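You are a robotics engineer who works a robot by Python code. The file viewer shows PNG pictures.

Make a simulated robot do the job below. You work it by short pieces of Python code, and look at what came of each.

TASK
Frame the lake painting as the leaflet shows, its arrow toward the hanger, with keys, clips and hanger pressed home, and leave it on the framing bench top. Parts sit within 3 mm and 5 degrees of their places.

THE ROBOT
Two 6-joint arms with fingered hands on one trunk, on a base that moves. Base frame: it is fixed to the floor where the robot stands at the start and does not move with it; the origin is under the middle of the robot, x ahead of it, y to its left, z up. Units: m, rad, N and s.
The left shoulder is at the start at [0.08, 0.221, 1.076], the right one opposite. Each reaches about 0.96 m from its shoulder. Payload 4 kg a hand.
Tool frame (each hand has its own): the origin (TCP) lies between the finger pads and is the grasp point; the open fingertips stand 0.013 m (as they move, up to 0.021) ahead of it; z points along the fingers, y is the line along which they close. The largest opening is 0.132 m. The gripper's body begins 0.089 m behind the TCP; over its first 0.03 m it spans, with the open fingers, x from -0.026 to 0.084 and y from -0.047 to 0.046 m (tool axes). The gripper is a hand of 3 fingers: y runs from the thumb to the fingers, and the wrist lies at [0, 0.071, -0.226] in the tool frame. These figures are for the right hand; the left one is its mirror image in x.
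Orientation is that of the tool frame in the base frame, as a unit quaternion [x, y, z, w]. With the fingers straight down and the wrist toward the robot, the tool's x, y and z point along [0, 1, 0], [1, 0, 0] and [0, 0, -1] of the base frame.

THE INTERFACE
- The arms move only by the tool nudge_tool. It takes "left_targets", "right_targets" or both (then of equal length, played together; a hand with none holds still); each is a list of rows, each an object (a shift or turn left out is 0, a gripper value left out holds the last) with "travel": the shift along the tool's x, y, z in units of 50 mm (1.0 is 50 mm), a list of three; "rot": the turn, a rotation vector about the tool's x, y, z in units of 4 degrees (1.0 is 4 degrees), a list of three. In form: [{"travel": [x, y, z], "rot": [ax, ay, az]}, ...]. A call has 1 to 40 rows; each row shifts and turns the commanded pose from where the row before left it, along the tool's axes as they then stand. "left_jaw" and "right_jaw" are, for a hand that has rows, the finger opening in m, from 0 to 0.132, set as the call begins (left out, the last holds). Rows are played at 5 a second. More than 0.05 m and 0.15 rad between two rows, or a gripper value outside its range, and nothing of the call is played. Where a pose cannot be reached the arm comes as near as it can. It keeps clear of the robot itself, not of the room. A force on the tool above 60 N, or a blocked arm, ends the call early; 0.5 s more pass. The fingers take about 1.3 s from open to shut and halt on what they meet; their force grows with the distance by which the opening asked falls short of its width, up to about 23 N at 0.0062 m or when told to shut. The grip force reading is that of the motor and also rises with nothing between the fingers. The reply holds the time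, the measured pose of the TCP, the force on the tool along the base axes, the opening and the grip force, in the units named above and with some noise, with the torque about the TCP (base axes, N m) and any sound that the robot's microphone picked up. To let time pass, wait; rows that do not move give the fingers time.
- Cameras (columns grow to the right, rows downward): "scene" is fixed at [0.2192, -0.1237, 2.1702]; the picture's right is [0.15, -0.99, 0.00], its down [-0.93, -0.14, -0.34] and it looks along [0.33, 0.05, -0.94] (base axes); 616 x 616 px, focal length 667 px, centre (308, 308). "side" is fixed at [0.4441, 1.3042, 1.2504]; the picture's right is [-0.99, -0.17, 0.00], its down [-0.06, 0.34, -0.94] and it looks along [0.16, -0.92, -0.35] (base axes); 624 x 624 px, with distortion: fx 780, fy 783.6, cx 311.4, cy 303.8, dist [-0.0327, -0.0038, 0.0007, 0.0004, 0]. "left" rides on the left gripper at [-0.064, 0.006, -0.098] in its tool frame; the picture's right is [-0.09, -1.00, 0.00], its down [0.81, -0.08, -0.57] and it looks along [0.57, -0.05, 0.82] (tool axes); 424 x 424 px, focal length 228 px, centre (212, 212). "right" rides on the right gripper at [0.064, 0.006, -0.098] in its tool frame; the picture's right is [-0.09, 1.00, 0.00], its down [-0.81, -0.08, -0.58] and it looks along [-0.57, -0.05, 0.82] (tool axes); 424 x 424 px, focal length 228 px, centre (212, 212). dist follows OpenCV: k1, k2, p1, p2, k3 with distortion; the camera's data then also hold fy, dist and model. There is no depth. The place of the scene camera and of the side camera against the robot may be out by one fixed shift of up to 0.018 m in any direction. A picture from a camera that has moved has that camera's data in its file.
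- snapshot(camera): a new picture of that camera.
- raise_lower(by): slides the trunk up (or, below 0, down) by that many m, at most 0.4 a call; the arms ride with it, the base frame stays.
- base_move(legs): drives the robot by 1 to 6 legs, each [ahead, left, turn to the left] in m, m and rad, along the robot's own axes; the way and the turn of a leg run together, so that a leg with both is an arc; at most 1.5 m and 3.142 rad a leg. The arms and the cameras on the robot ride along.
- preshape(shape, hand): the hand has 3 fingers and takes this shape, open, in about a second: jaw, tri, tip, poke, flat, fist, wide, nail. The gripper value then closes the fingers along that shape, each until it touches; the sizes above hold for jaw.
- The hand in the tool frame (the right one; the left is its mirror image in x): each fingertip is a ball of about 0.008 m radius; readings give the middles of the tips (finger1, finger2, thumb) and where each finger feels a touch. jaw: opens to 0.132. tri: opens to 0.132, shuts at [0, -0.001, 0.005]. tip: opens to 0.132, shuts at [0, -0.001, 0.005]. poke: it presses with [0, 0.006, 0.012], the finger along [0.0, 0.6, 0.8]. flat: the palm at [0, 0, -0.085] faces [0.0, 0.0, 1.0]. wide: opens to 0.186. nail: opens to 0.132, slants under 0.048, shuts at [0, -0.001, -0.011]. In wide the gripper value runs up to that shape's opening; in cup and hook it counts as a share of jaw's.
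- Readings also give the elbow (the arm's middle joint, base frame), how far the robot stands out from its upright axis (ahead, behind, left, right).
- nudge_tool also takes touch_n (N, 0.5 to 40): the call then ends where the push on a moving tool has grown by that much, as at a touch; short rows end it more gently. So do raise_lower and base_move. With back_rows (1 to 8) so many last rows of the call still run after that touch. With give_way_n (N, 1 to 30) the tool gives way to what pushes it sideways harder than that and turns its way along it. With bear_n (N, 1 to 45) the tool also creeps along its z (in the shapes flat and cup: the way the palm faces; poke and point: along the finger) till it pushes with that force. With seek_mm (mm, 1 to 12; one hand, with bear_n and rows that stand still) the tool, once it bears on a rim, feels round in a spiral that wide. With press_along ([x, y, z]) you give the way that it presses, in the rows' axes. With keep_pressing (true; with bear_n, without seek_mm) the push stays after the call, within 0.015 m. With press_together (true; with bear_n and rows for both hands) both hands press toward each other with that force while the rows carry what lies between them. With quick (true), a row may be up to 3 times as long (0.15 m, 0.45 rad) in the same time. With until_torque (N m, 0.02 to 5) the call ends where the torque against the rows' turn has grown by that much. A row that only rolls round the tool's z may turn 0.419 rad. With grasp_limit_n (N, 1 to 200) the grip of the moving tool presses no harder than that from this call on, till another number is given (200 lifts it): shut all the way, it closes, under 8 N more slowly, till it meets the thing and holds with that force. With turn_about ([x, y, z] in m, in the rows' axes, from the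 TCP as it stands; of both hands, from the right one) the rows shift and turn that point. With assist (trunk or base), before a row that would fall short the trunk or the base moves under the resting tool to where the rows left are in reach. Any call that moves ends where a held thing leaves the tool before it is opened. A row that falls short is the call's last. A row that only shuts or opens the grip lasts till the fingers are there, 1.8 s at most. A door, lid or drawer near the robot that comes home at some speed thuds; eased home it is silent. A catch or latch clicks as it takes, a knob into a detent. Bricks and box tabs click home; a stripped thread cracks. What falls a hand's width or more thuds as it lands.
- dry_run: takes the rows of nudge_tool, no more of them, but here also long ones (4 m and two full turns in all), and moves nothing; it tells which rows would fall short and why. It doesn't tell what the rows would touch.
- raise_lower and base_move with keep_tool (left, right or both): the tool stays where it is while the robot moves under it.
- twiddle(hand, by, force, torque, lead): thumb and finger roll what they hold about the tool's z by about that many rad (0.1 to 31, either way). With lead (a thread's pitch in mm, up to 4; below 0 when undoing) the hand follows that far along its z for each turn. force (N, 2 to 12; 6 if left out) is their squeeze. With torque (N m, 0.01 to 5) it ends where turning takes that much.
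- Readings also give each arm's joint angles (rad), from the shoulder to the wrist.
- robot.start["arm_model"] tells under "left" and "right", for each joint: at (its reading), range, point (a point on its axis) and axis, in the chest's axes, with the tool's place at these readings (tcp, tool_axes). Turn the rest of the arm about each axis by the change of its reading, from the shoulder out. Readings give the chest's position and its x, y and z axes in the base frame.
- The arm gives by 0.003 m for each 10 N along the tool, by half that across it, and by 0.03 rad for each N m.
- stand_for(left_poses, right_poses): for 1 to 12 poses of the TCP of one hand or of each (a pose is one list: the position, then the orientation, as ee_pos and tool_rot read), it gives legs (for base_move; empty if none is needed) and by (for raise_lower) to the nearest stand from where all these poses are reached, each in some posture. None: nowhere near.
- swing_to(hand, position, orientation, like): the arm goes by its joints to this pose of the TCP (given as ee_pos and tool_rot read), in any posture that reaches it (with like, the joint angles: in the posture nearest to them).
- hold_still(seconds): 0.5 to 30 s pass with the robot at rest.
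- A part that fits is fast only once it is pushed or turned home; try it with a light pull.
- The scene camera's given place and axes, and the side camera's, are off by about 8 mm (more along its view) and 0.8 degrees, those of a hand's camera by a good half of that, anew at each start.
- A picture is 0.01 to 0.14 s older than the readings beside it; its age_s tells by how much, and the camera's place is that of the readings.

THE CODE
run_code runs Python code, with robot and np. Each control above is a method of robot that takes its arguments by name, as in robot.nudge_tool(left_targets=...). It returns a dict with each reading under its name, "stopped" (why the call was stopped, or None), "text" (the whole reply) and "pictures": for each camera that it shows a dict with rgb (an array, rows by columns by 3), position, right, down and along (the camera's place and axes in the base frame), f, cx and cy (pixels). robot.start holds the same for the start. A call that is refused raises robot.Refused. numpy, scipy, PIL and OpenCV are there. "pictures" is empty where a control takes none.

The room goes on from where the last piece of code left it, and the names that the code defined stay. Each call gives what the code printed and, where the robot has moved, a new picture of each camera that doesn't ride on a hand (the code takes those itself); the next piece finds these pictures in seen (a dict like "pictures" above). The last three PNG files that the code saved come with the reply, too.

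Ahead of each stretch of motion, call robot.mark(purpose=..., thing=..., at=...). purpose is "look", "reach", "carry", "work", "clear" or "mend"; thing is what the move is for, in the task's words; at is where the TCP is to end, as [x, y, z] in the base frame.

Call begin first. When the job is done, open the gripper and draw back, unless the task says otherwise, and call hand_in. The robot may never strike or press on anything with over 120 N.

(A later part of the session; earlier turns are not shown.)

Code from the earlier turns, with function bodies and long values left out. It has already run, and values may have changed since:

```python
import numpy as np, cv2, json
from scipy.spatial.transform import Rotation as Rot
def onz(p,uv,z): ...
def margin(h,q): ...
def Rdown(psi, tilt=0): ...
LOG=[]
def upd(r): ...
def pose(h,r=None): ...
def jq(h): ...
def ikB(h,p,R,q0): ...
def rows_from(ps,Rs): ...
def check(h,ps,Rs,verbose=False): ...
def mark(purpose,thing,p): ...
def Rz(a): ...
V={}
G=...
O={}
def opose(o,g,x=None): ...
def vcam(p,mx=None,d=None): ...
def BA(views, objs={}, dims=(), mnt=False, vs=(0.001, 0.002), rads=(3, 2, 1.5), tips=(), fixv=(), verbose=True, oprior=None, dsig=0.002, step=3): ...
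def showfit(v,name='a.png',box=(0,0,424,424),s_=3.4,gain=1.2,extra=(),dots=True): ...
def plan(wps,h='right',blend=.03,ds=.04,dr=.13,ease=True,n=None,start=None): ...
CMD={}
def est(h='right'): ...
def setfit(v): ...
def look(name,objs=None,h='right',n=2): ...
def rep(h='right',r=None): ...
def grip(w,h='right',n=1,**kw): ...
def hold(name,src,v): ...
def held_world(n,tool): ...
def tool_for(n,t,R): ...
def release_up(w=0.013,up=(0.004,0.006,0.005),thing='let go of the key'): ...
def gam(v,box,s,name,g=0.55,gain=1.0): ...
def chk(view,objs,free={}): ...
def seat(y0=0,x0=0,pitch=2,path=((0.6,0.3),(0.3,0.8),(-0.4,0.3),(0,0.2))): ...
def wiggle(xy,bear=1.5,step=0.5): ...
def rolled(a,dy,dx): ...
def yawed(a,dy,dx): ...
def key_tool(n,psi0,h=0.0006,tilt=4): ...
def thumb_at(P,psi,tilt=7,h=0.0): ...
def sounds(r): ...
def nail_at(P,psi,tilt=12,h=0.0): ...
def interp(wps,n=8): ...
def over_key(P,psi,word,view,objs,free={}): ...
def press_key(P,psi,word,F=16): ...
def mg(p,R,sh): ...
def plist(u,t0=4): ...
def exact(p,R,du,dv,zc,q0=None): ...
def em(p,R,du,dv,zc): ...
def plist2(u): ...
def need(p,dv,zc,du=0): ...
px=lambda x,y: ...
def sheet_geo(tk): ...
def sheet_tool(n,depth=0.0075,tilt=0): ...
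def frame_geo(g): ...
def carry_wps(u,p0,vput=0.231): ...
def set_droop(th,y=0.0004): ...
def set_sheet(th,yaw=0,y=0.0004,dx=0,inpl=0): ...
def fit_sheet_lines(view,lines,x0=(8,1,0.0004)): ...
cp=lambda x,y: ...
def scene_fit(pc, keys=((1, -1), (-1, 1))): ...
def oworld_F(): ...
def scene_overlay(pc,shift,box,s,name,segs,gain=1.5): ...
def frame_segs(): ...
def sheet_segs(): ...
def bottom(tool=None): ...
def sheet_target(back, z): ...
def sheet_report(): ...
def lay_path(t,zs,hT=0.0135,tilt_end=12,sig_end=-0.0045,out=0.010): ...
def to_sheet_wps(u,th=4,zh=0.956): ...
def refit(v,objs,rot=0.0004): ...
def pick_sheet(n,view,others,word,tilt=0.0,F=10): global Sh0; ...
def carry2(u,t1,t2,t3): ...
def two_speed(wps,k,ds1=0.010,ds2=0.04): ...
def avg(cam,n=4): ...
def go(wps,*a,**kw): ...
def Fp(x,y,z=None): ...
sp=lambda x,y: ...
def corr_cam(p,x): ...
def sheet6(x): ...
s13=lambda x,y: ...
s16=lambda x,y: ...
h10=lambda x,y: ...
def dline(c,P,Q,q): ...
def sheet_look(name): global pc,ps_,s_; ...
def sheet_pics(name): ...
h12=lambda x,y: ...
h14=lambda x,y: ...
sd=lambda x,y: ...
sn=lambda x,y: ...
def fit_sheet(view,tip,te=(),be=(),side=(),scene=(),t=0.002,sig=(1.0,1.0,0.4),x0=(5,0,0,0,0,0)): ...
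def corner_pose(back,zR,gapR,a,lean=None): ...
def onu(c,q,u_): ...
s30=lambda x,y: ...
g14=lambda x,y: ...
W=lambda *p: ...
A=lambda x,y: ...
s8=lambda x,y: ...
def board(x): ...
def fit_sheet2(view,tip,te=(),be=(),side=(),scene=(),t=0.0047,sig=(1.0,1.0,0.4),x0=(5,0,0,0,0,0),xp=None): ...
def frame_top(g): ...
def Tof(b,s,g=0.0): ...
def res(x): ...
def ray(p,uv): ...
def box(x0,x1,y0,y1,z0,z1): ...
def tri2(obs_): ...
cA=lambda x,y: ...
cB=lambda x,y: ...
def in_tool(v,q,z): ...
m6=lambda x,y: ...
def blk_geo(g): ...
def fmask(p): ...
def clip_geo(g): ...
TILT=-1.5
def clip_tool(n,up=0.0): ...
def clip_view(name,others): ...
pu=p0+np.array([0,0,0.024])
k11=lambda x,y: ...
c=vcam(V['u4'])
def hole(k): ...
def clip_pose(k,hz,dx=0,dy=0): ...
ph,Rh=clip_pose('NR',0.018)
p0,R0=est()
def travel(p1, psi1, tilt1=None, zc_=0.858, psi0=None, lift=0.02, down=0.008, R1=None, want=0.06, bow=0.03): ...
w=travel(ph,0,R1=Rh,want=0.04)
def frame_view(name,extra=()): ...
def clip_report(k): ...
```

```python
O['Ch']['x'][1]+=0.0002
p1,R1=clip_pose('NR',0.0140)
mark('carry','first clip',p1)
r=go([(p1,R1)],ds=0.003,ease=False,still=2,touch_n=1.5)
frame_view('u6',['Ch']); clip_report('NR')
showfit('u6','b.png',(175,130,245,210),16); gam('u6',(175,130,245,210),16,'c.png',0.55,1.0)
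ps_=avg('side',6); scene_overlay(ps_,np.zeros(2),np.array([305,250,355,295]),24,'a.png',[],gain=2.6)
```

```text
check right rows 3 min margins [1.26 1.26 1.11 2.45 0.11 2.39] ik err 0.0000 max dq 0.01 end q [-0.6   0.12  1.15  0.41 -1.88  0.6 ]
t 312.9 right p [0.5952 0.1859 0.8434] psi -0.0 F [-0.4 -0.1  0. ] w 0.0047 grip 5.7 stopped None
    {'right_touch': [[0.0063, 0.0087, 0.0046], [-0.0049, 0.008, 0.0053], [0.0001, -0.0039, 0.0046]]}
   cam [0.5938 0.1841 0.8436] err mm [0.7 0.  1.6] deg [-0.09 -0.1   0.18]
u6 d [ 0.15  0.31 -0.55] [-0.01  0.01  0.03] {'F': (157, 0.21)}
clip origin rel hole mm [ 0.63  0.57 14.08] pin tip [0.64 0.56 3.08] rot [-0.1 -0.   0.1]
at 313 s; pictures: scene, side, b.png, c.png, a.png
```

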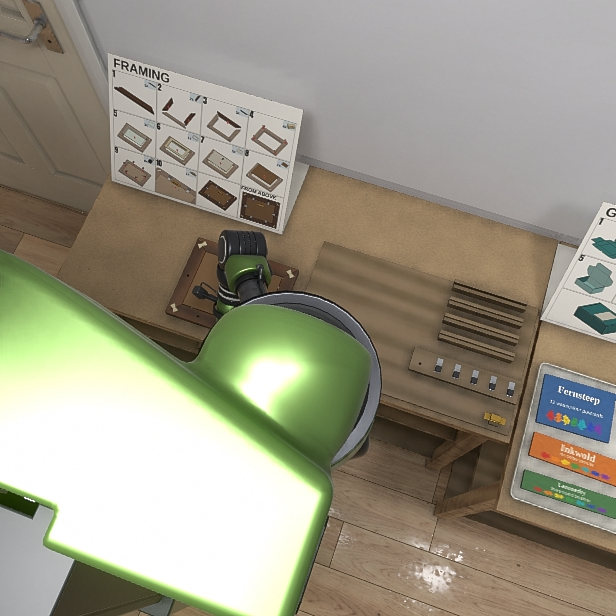

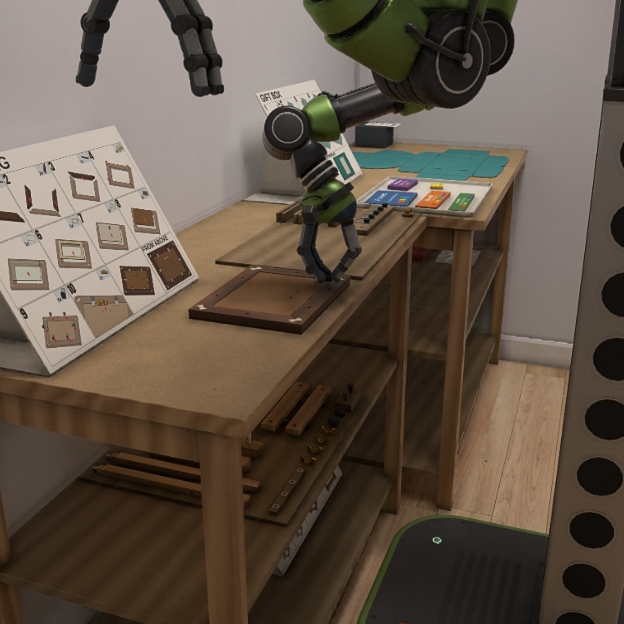

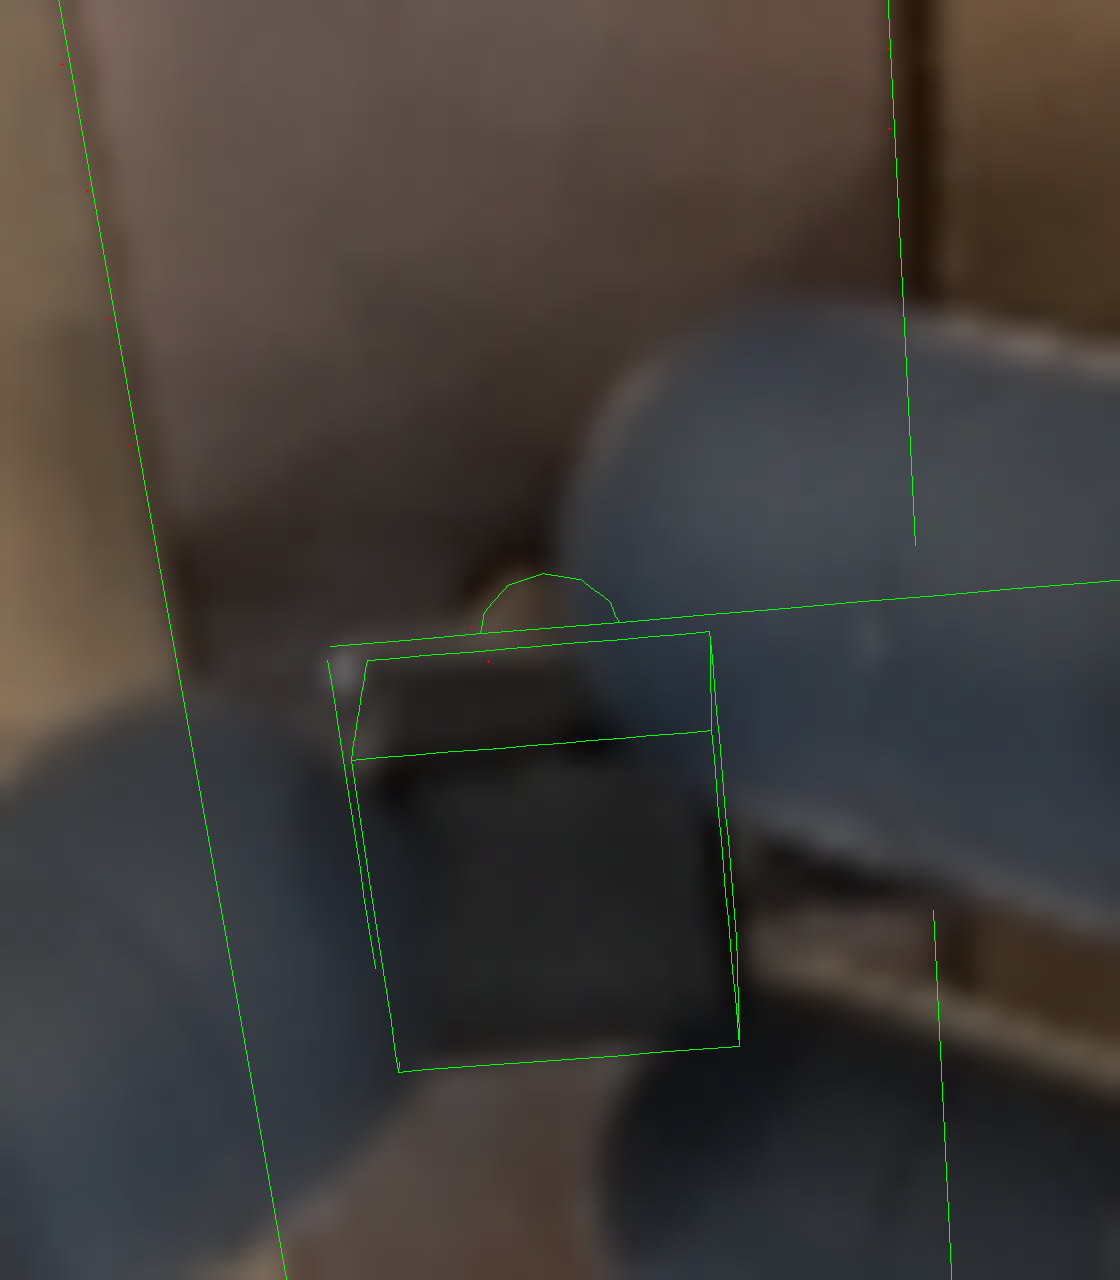

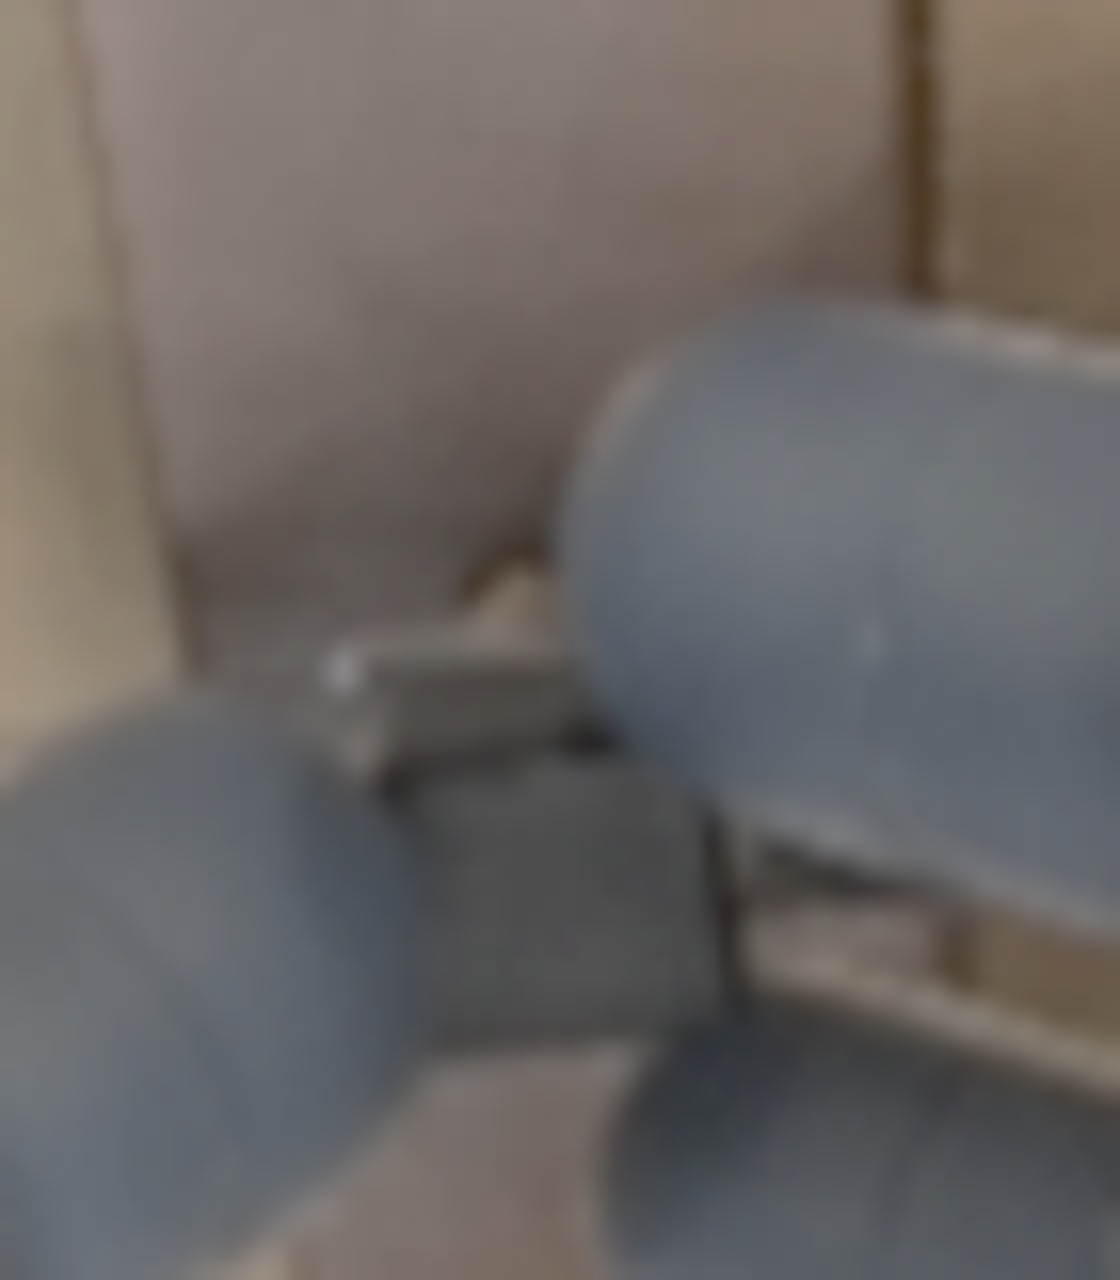

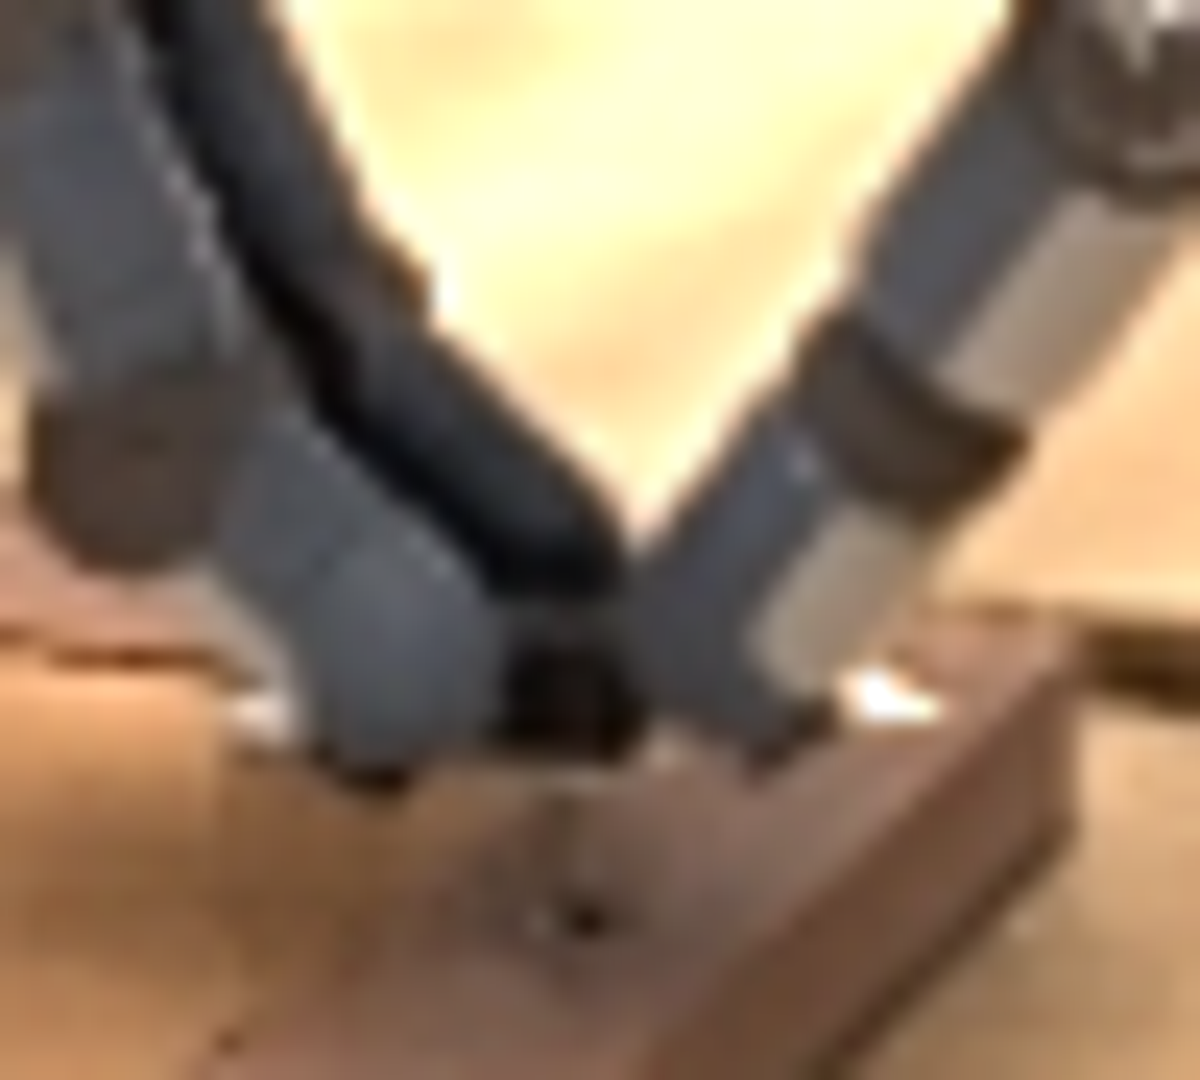

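```python
import inspect
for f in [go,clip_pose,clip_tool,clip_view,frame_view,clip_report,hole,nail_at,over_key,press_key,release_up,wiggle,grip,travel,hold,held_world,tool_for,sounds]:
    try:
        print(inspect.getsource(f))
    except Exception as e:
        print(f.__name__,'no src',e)
print(pose(), est())
```

```text
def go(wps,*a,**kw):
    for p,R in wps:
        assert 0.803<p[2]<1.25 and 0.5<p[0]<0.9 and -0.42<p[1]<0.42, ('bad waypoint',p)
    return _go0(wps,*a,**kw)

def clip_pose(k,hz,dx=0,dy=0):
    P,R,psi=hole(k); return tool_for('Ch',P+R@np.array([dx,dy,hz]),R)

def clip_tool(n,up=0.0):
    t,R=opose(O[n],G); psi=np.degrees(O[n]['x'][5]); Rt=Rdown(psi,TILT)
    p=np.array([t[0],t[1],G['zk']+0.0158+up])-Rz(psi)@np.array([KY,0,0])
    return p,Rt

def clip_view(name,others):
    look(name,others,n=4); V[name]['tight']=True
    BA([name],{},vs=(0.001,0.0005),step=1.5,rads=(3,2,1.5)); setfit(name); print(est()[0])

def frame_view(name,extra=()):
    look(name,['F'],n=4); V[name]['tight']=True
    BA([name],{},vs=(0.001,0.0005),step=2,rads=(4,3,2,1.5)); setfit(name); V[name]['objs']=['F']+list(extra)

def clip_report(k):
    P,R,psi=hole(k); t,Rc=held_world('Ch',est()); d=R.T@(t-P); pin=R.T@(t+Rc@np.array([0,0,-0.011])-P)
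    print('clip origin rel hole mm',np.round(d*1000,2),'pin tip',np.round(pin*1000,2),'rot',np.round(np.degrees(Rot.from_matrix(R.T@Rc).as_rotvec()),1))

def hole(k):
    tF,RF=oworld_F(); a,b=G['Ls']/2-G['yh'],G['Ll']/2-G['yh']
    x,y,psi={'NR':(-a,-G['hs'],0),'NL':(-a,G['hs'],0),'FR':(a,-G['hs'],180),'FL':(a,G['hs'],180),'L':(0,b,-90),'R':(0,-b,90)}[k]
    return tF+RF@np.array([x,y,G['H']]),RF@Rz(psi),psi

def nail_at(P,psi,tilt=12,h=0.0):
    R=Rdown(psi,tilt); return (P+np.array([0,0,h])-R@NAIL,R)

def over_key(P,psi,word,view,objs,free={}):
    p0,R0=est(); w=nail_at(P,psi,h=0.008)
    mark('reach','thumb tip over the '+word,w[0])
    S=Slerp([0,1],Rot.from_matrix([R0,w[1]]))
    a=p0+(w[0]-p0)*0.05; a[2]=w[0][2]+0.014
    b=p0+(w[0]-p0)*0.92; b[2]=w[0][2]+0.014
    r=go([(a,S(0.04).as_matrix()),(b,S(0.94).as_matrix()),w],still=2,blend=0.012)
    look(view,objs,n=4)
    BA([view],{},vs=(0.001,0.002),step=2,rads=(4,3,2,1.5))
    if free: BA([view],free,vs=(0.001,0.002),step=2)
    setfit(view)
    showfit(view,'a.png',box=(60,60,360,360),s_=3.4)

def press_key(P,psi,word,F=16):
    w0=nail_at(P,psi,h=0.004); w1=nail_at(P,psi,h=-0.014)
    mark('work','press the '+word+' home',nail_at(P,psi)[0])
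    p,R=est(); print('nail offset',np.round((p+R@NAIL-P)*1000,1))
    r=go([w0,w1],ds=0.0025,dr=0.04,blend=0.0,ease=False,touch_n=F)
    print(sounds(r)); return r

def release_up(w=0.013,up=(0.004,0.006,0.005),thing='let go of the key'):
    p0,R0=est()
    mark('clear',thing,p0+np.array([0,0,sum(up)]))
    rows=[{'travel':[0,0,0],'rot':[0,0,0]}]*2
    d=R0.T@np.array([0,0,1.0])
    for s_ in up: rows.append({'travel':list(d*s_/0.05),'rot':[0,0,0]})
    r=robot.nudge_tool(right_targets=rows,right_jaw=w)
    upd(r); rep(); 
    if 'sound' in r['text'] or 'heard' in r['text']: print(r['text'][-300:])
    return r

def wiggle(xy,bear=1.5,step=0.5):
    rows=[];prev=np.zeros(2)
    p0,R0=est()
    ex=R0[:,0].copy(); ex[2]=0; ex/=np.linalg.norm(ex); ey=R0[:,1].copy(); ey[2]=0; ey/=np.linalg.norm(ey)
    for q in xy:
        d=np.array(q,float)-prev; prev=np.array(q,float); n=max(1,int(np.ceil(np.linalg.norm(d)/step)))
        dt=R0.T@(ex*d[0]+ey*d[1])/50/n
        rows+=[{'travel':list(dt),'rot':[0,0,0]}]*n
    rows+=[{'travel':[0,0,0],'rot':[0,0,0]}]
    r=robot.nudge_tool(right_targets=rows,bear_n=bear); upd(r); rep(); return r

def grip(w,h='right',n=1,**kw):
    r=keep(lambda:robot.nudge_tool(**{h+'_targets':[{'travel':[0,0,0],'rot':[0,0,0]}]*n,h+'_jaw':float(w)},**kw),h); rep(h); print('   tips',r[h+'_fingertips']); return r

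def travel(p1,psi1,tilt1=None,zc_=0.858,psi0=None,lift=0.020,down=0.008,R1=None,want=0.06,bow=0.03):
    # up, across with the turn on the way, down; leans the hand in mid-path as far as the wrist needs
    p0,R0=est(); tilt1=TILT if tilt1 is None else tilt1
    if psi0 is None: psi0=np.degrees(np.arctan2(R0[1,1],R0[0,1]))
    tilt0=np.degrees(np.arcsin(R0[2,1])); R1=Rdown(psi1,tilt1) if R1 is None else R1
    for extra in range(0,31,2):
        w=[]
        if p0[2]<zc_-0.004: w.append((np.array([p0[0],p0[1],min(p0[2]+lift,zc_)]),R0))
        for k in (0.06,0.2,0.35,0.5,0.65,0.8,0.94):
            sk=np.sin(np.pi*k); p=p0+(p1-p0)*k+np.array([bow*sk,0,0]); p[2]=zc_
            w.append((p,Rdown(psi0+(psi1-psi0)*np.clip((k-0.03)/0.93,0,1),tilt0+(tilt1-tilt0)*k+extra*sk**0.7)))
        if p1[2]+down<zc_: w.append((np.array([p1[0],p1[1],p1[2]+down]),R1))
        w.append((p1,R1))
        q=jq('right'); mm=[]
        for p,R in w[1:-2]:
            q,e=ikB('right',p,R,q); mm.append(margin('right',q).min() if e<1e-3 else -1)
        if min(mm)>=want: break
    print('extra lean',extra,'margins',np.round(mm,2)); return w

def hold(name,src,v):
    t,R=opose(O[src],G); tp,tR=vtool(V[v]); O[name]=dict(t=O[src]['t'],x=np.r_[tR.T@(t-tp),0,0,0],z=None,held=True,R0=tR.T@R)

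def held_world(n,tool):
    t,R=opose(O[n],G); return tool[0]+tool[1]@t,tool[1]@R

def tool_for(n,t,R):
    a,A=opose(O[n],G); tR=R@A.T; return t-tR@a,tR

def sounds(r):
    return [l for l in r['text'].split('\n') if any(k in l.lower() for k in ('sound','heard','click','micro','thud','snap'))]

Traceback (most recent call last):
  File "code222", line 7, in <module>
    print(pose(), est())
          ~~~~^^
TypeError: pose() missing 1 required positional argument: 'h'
at 313 s; pictures: none, as the robot has not moved
```

```python
print(pose('right'), est())
clip_report('NR')
print({k:v for k,v in G.items() if np.isscalar(v)})
showfit('u6','a.png',box=(130,130,300,300),s_=6)
```

```text
(array([0.5952, 0.1859, 0.8434]), array([[ 0.    ,  0.9997, -0.0241],
       [ 1.    , -0.    , -0.0007],
       [-0.0007, -0.0241, -0.9997]])) (array([0.5938, 0.1846, 0.8421]), array([[ 0.0014,  0.9997, -0.0249],
       [ 1.    , -0.0014,  0.0007],
       [ 0.0007, -0.0249, -0.9997]]))
clip origin rel hole mm [ 0.63  0.57 14.08] pin tip [0.64 0.56 3.08] rot [-0.1 -0.   0.1]
{'Ll': np.float64(0.23836757748266205), 'Ls': np.float64(0.18812618723713642), 'W': np.float64(0.027706377394776573), 'H': np.float64(0.016020725971383962), 'lw': np.float64(0.006448474726742299), 'hl': 0.0047, 'yh': np.float64(0.014044981783569442), 'hs': np.float64(0.0483445662156267), 'hr': np.float64(0.002624542852023119), 'ys': np.float64(0.014893392724736946), 'sa': np.float64(0.0032601747088274427), 'sb': np.float64(0.006057895604121689), 'sd': np.float64(0.00927545228209013), 'sz': np.float64(0.01098462349447642), 'kl': np.float64(0.00906517273946675), 'ka': np.float64(0.002918653682678321), 'kb': np.float64(0.005639541765975243), 'kh': 0.0111, 'tipr': 0.008, 'zt': np.float64(0.806634289240574), 'rf': np.float64(0.007947031201441853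), 'rt': np.float64(0.008811203748865218), 'zb': np.float64(0.7995282343599781), 'kc': 0.002, 'ki': 0.0, 'Lg': 0.1802, 'Hg': 0.1303, 'tg': 0.002, 'tm': 0.002, 'tp': 0.002, 'tb': 0.0047, 'ca': np.float64(0.005703219781847768), 'cb': np.float64(0.005789819780975302), 'ch': np.float64(0.0072509122755497635), 'cr': 0.007, 'cl': np.float64(0.023466565463473477), 'cw': np.float64(0.005898150060182416), 'zc': np.float64(0.8215943651384442), 'bx': np.float64(0.024823460236408464), 'by': 0.112, 'zk': np.float64(0.8181674042541758), 'ct': np.float64(0.0011140486434974976)}
at 313 s; pictures: a.png
```

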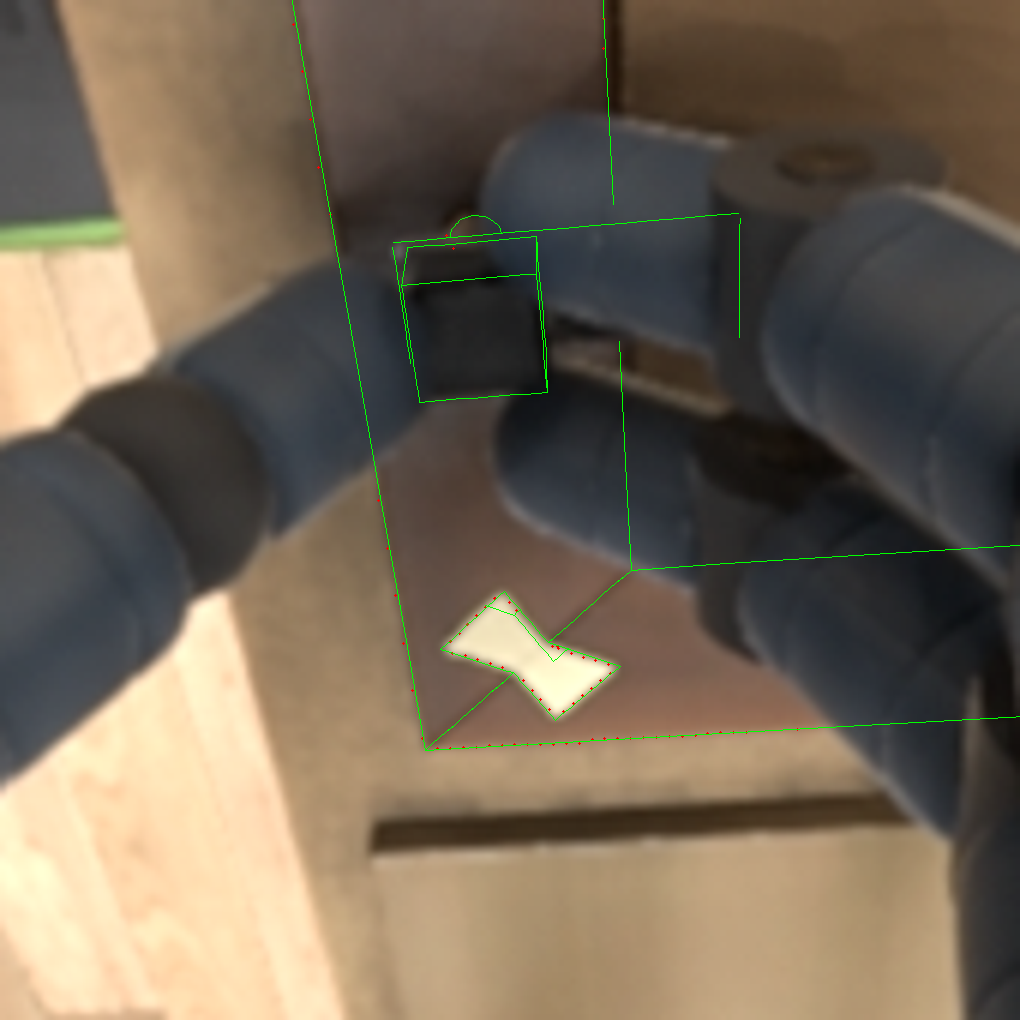

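```python
w0=clip_pose('NR',0.0125,-0.0001,0.0001); w1=clip_pose('NR',0.003,-0.0001,0.0001)
mark('carry','clip 1: its pin into the near rail hole',w1[0])
r=go([w0,w1],ds=0.0012,blend=0.0,ease=False,touch_n=2.5); print(sounds(r))
frame_view('u7',['Ch']); clip_report('NR'); showfit('u7','a.png',box=(130,130,300,300),s_=6)
```

```text
check right rows 10 min margins [1.27 1.28 1.06 2.46 0.13 2.4 ] ik err 0.0000 max dq 0.01 end q [-0.6   0.14  1.09  0.4  -1.84  0.59]
t 315.2 right p [0.5934 0.1837 0.8321] psi -0.2 F [-0.2  0.2  1.7] w 0.0046 grip 5.1 stopped None
    {'right_touch': [[0.0073, 0.0084, 0.0047], [-0.005, 0.0076, 0.0049], [0.0, -0.0039, 0.005]]}
   cam [0.5917 0.185  0.8309] err mm [-1.4  0.8 -0.1] deg [ 0.21  0.16 -0.12]
[]
u7 d [0.05 1.17 1.32] [ 0.01 -0.01 -0.02] {'F': (154, 0.18)}
clip origin rel hole mm [-0.41  1.46  4.43] pin tip [-0.42  1.48 -6.57] rot [ 0.1  0.  -0.1]
at 315 s; pictures: scene, side, a.png
```

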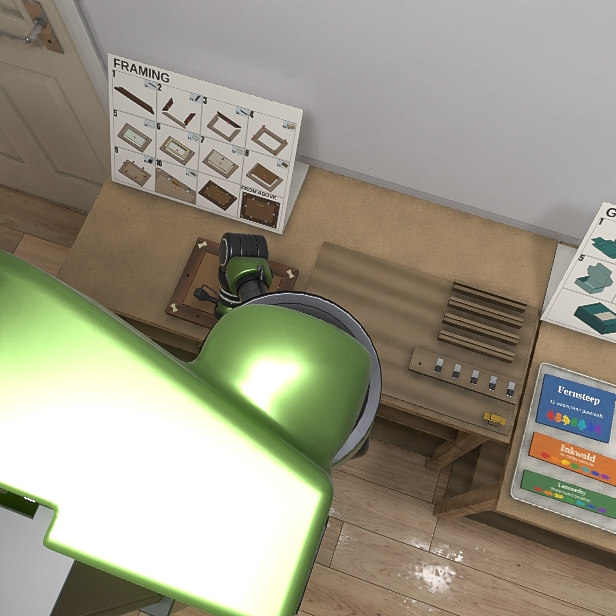

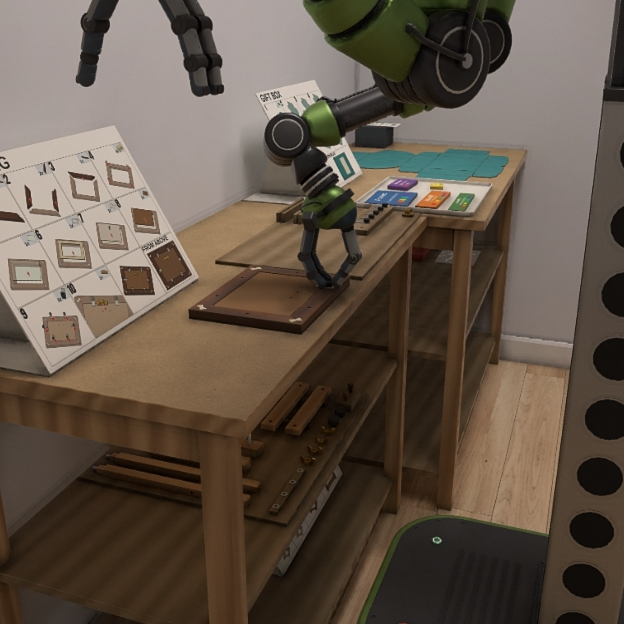

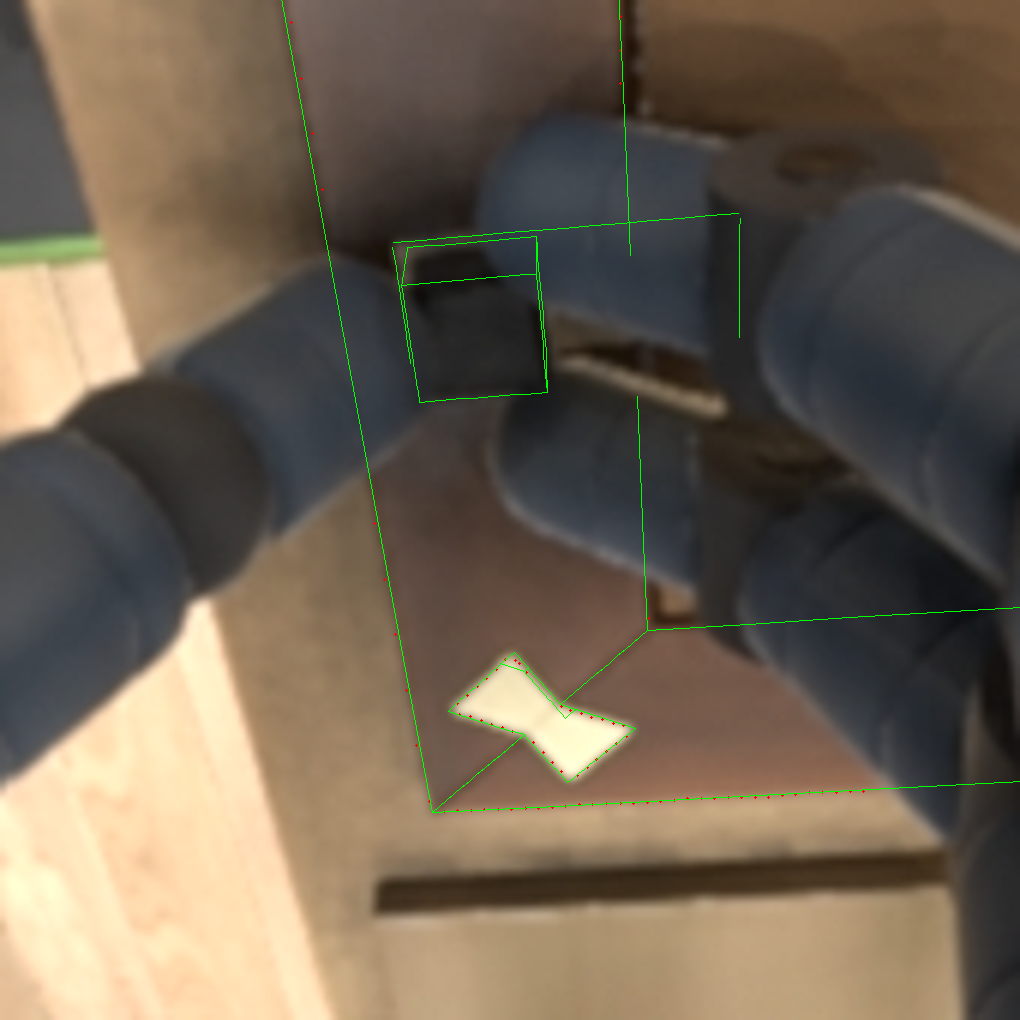

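```python
gam('u6',(170,140,290,260),8,'a.png',0.6,1.6); gam('u7',(170,140,290,260),8,'b.png',0.6,1.6)
```

```text
at 315 s; pictures: a.png, b.png
```

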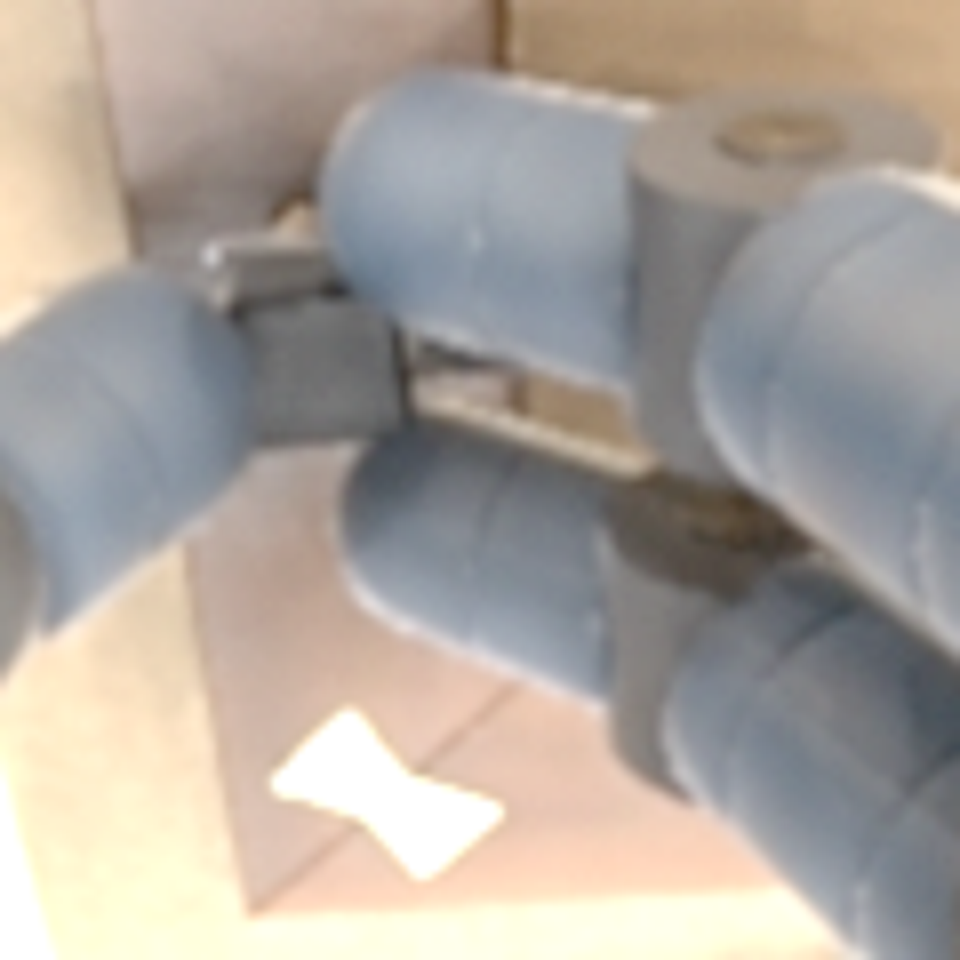

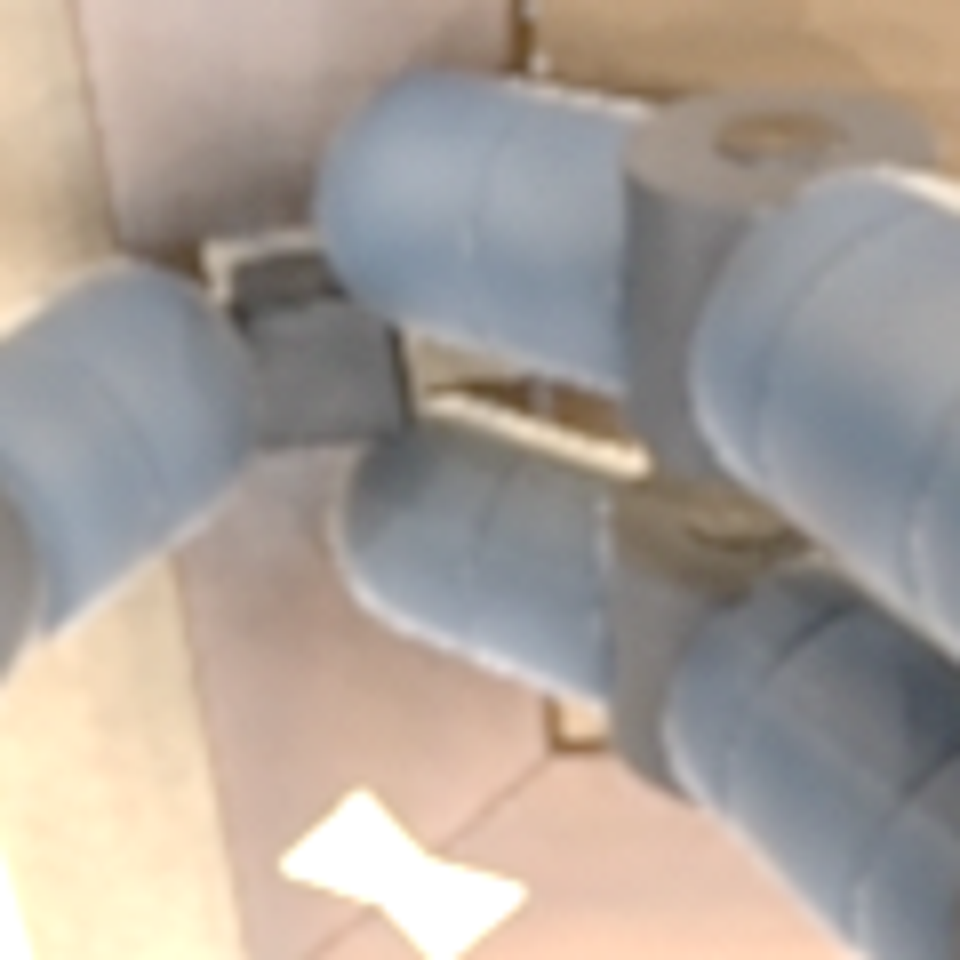

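```python
KN=np.array([0,-0.0182,0.0153])
def knob_tool(k,h,R=None):
    P,Rh,psi=hole(k); R=Rdown(np.degrees(np.arctan2(Rh[1,0],Rh[0,0])),0.0) if R is None else R
    return (P+np.array([0,0,h])-R@KN,R)
def over_knob(k,word,hz):
    p0,R0=est(); top=hz+0.0073
    w=knob_tool(k,top+0.003,R0)
    mark('reach','thumb tip over the knob of '+word,w[0])
    a=p0.copy(); a[2]=w[0][2]+0.002
    b=w[0].copy(); b[2]+=0.002
    ps,Rs=plan([(a,R0),(p0*0.15+b*0.85+np.array([0,0,(b[2]-p0[2])*0.15]),R0),w],'right',0.003,0.007,0.1,True,None,start=est())
    print(check('right',ps,Rs))
    rows=[{'travel':[0,0,0],'rot':[0,0,0]}]*2+rows_from(ps,Rs)
    r=upd(robot.nudge_tool(right_targets=rows,right_jaw=0.016)); CMD[('right',len(LOG))]=(ps[-1],Rs[-1]); rep(); print(sounds(r)); return r
p0,R0=est(); w=knob_tool('NR',0.0044+0.0073+0.003,R0); print(p0,w[0])
a=p0.copy(); a[2]=w[0][2]+0.002; b=w[0].copy(); b[2]+=0.002
ps,Rs=plan([(a,R0),(p0*0.15+b*0.85+np.array([0,0,(b[2]-p0[2])*0.15]),R0),w],'right',0.003,0.007,0.1,True,None,start=est())
print((np.array(ps)-p0)*1000)
```

```text
[0.5927 0.1855 0.8324] [0.6133 0.1843 0.8451]
[[ 0.      0.      0.    ]
 [ 0.      0.      3.4264]
 [ 0.      0.      9.6563]
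 [ 2.3922 -0.1384 14.5868]
 [ 8.6099 -0.4982 14.6255]
 [14.8293 -0.8581 14.6208]
 [19.0178 -1.1004 13.6395]
 [20.5851 -1.1911 12.6255]]
at 315 s; pictures: none, as the robot has not moved
```

```python
r=over_knob('NR','clip 1',0.0044)
P,Rh,psi=hole('NR')
O['k1']=dict(O['c2']); O['k1']['x']=np.array([P[0],P[1],P[2]+0.0044,0,0,O['F']['x'][5]]); print(O['c2'],O['k1'])
frame_view('u8',['k1']); showfit('u8','a.png',box=(110,130,280,300),s_=6); gam('u8',(130,140,250,260),8,'b.png',0.6,1.6)
```

```text
check right rows 7 min margins [1.26 1.28 1.06 2.45 0.11 2.39] ik err 0.0000 max dq 0.03 end q [-0.57  0.17  1.1   0.39 -1.88  0.57]
(np.float64(0.11473409736502105), np.float64(6.6330493698168495e-06))
t 318.1 right p [0.6148 0.1819 0.8439] psi -0.4 F [-0.4  1.1 -1.3] w 0.0154 grip 0.0 stopped None
[]
{'t': 'C', 'x': array([ 0.6526, -0.234 ,  0.    ,  0.    ,  0.    ,  0.    ]), 'z': 'zc', 'held': False, 'R0': array([[1., 0., 0.],
       [0., 1., 0.],
       [0., 0., 1.]])} {'t': 'C', 'x': array([ 0.5947,  0.1844,  0.8199,  0.    ,  0.    , -0.002 ]), 'z': 'zc', 'held': False, 'R0': array([[1., 0., 0.],
       [0., 1., 0.],
       [0., 0., 1.]])}
u8 d [ 0.39 -0.02 -1.61] [ 0.    0.01 -0.03] {'F': (222, 0.15)}
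at 318 s; pictures: scene, side, a.png, b.png
```

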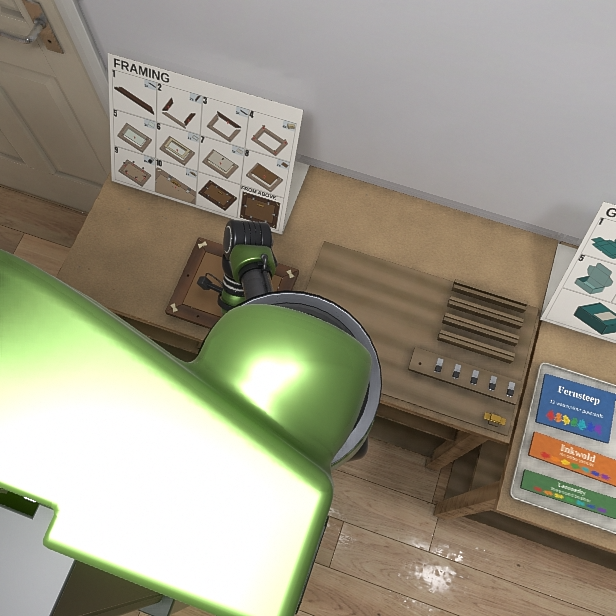

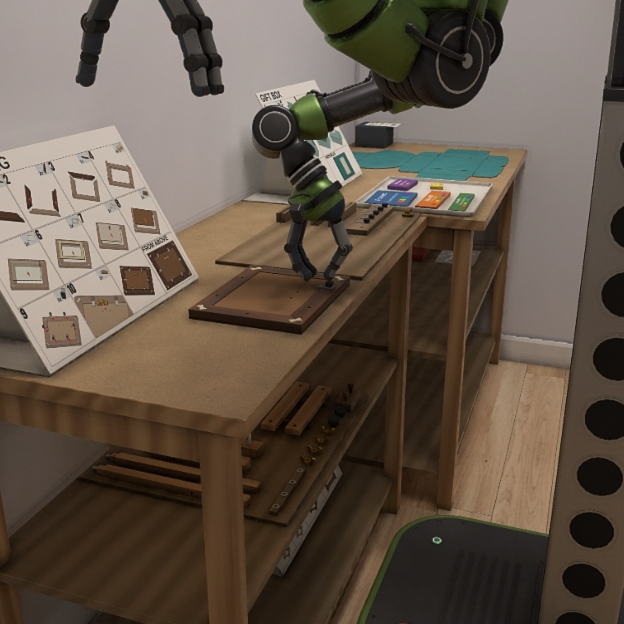

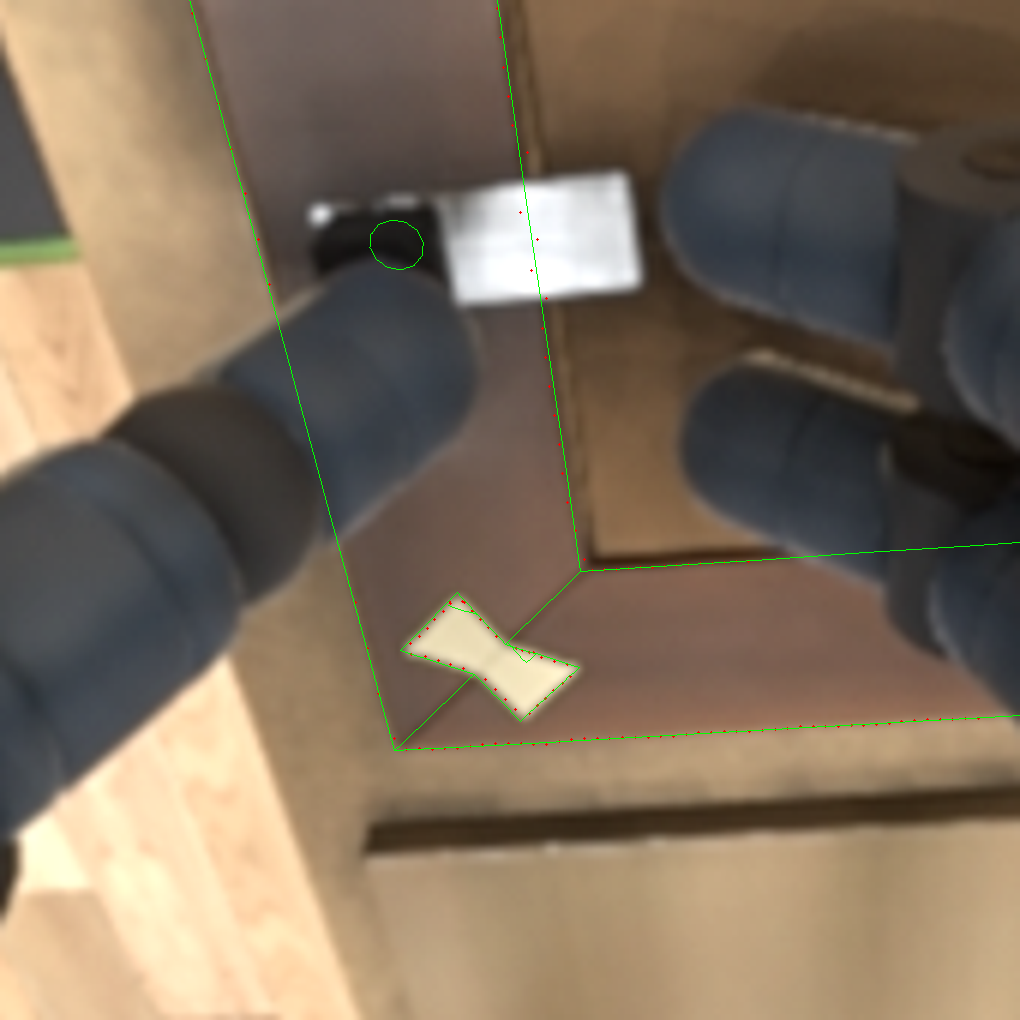

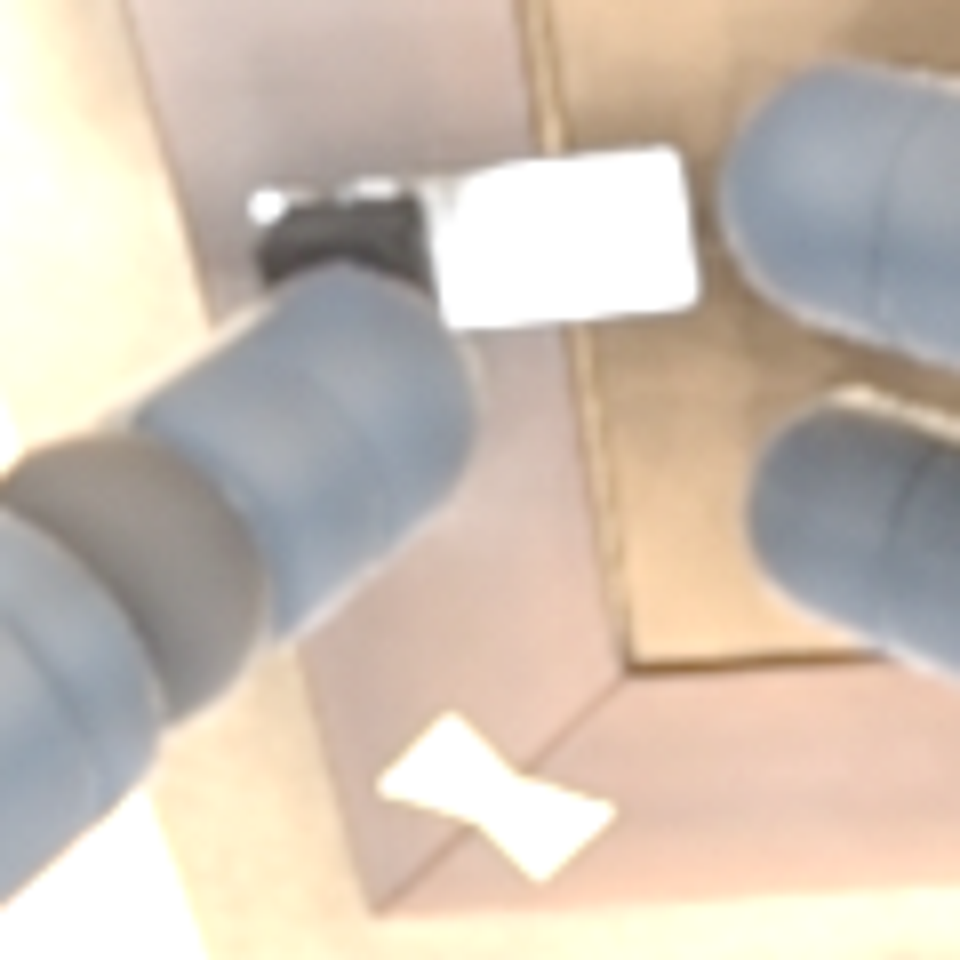

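```python
O['k1']['z']=None
V['u8']['objs']=['F','k1']
BA(['u8'],{'k1':[2,5]},vs=(0.001,0.0005),step=1.5,rads=(4,3,2,1.5))
print(O['k1']['x'][:3]-hole('NR')[0],np.degrees(O['k1']['x'][5]))
showfit('u8','a.png',box=(110,130,280,300),s_=6)
setfit('u8'); p,R=est(); print((p+R@KN-hole('NR')[0])*1000)
```

```text
k1 [594.74 184.41 819.11] [0.  0.  0.8] +- [0.32 8.79]
u8 d [ 0.37  0.04 -1.57] [-0.    0.01 -0.04] {'F': (242, 0.16), 'k1': (34, 0.15)}
[0.     0.     0.0036] 0.7993000551884395
[ 0.5541 -0.7654 12.3568]
at 318 s; pictures: a.png
```

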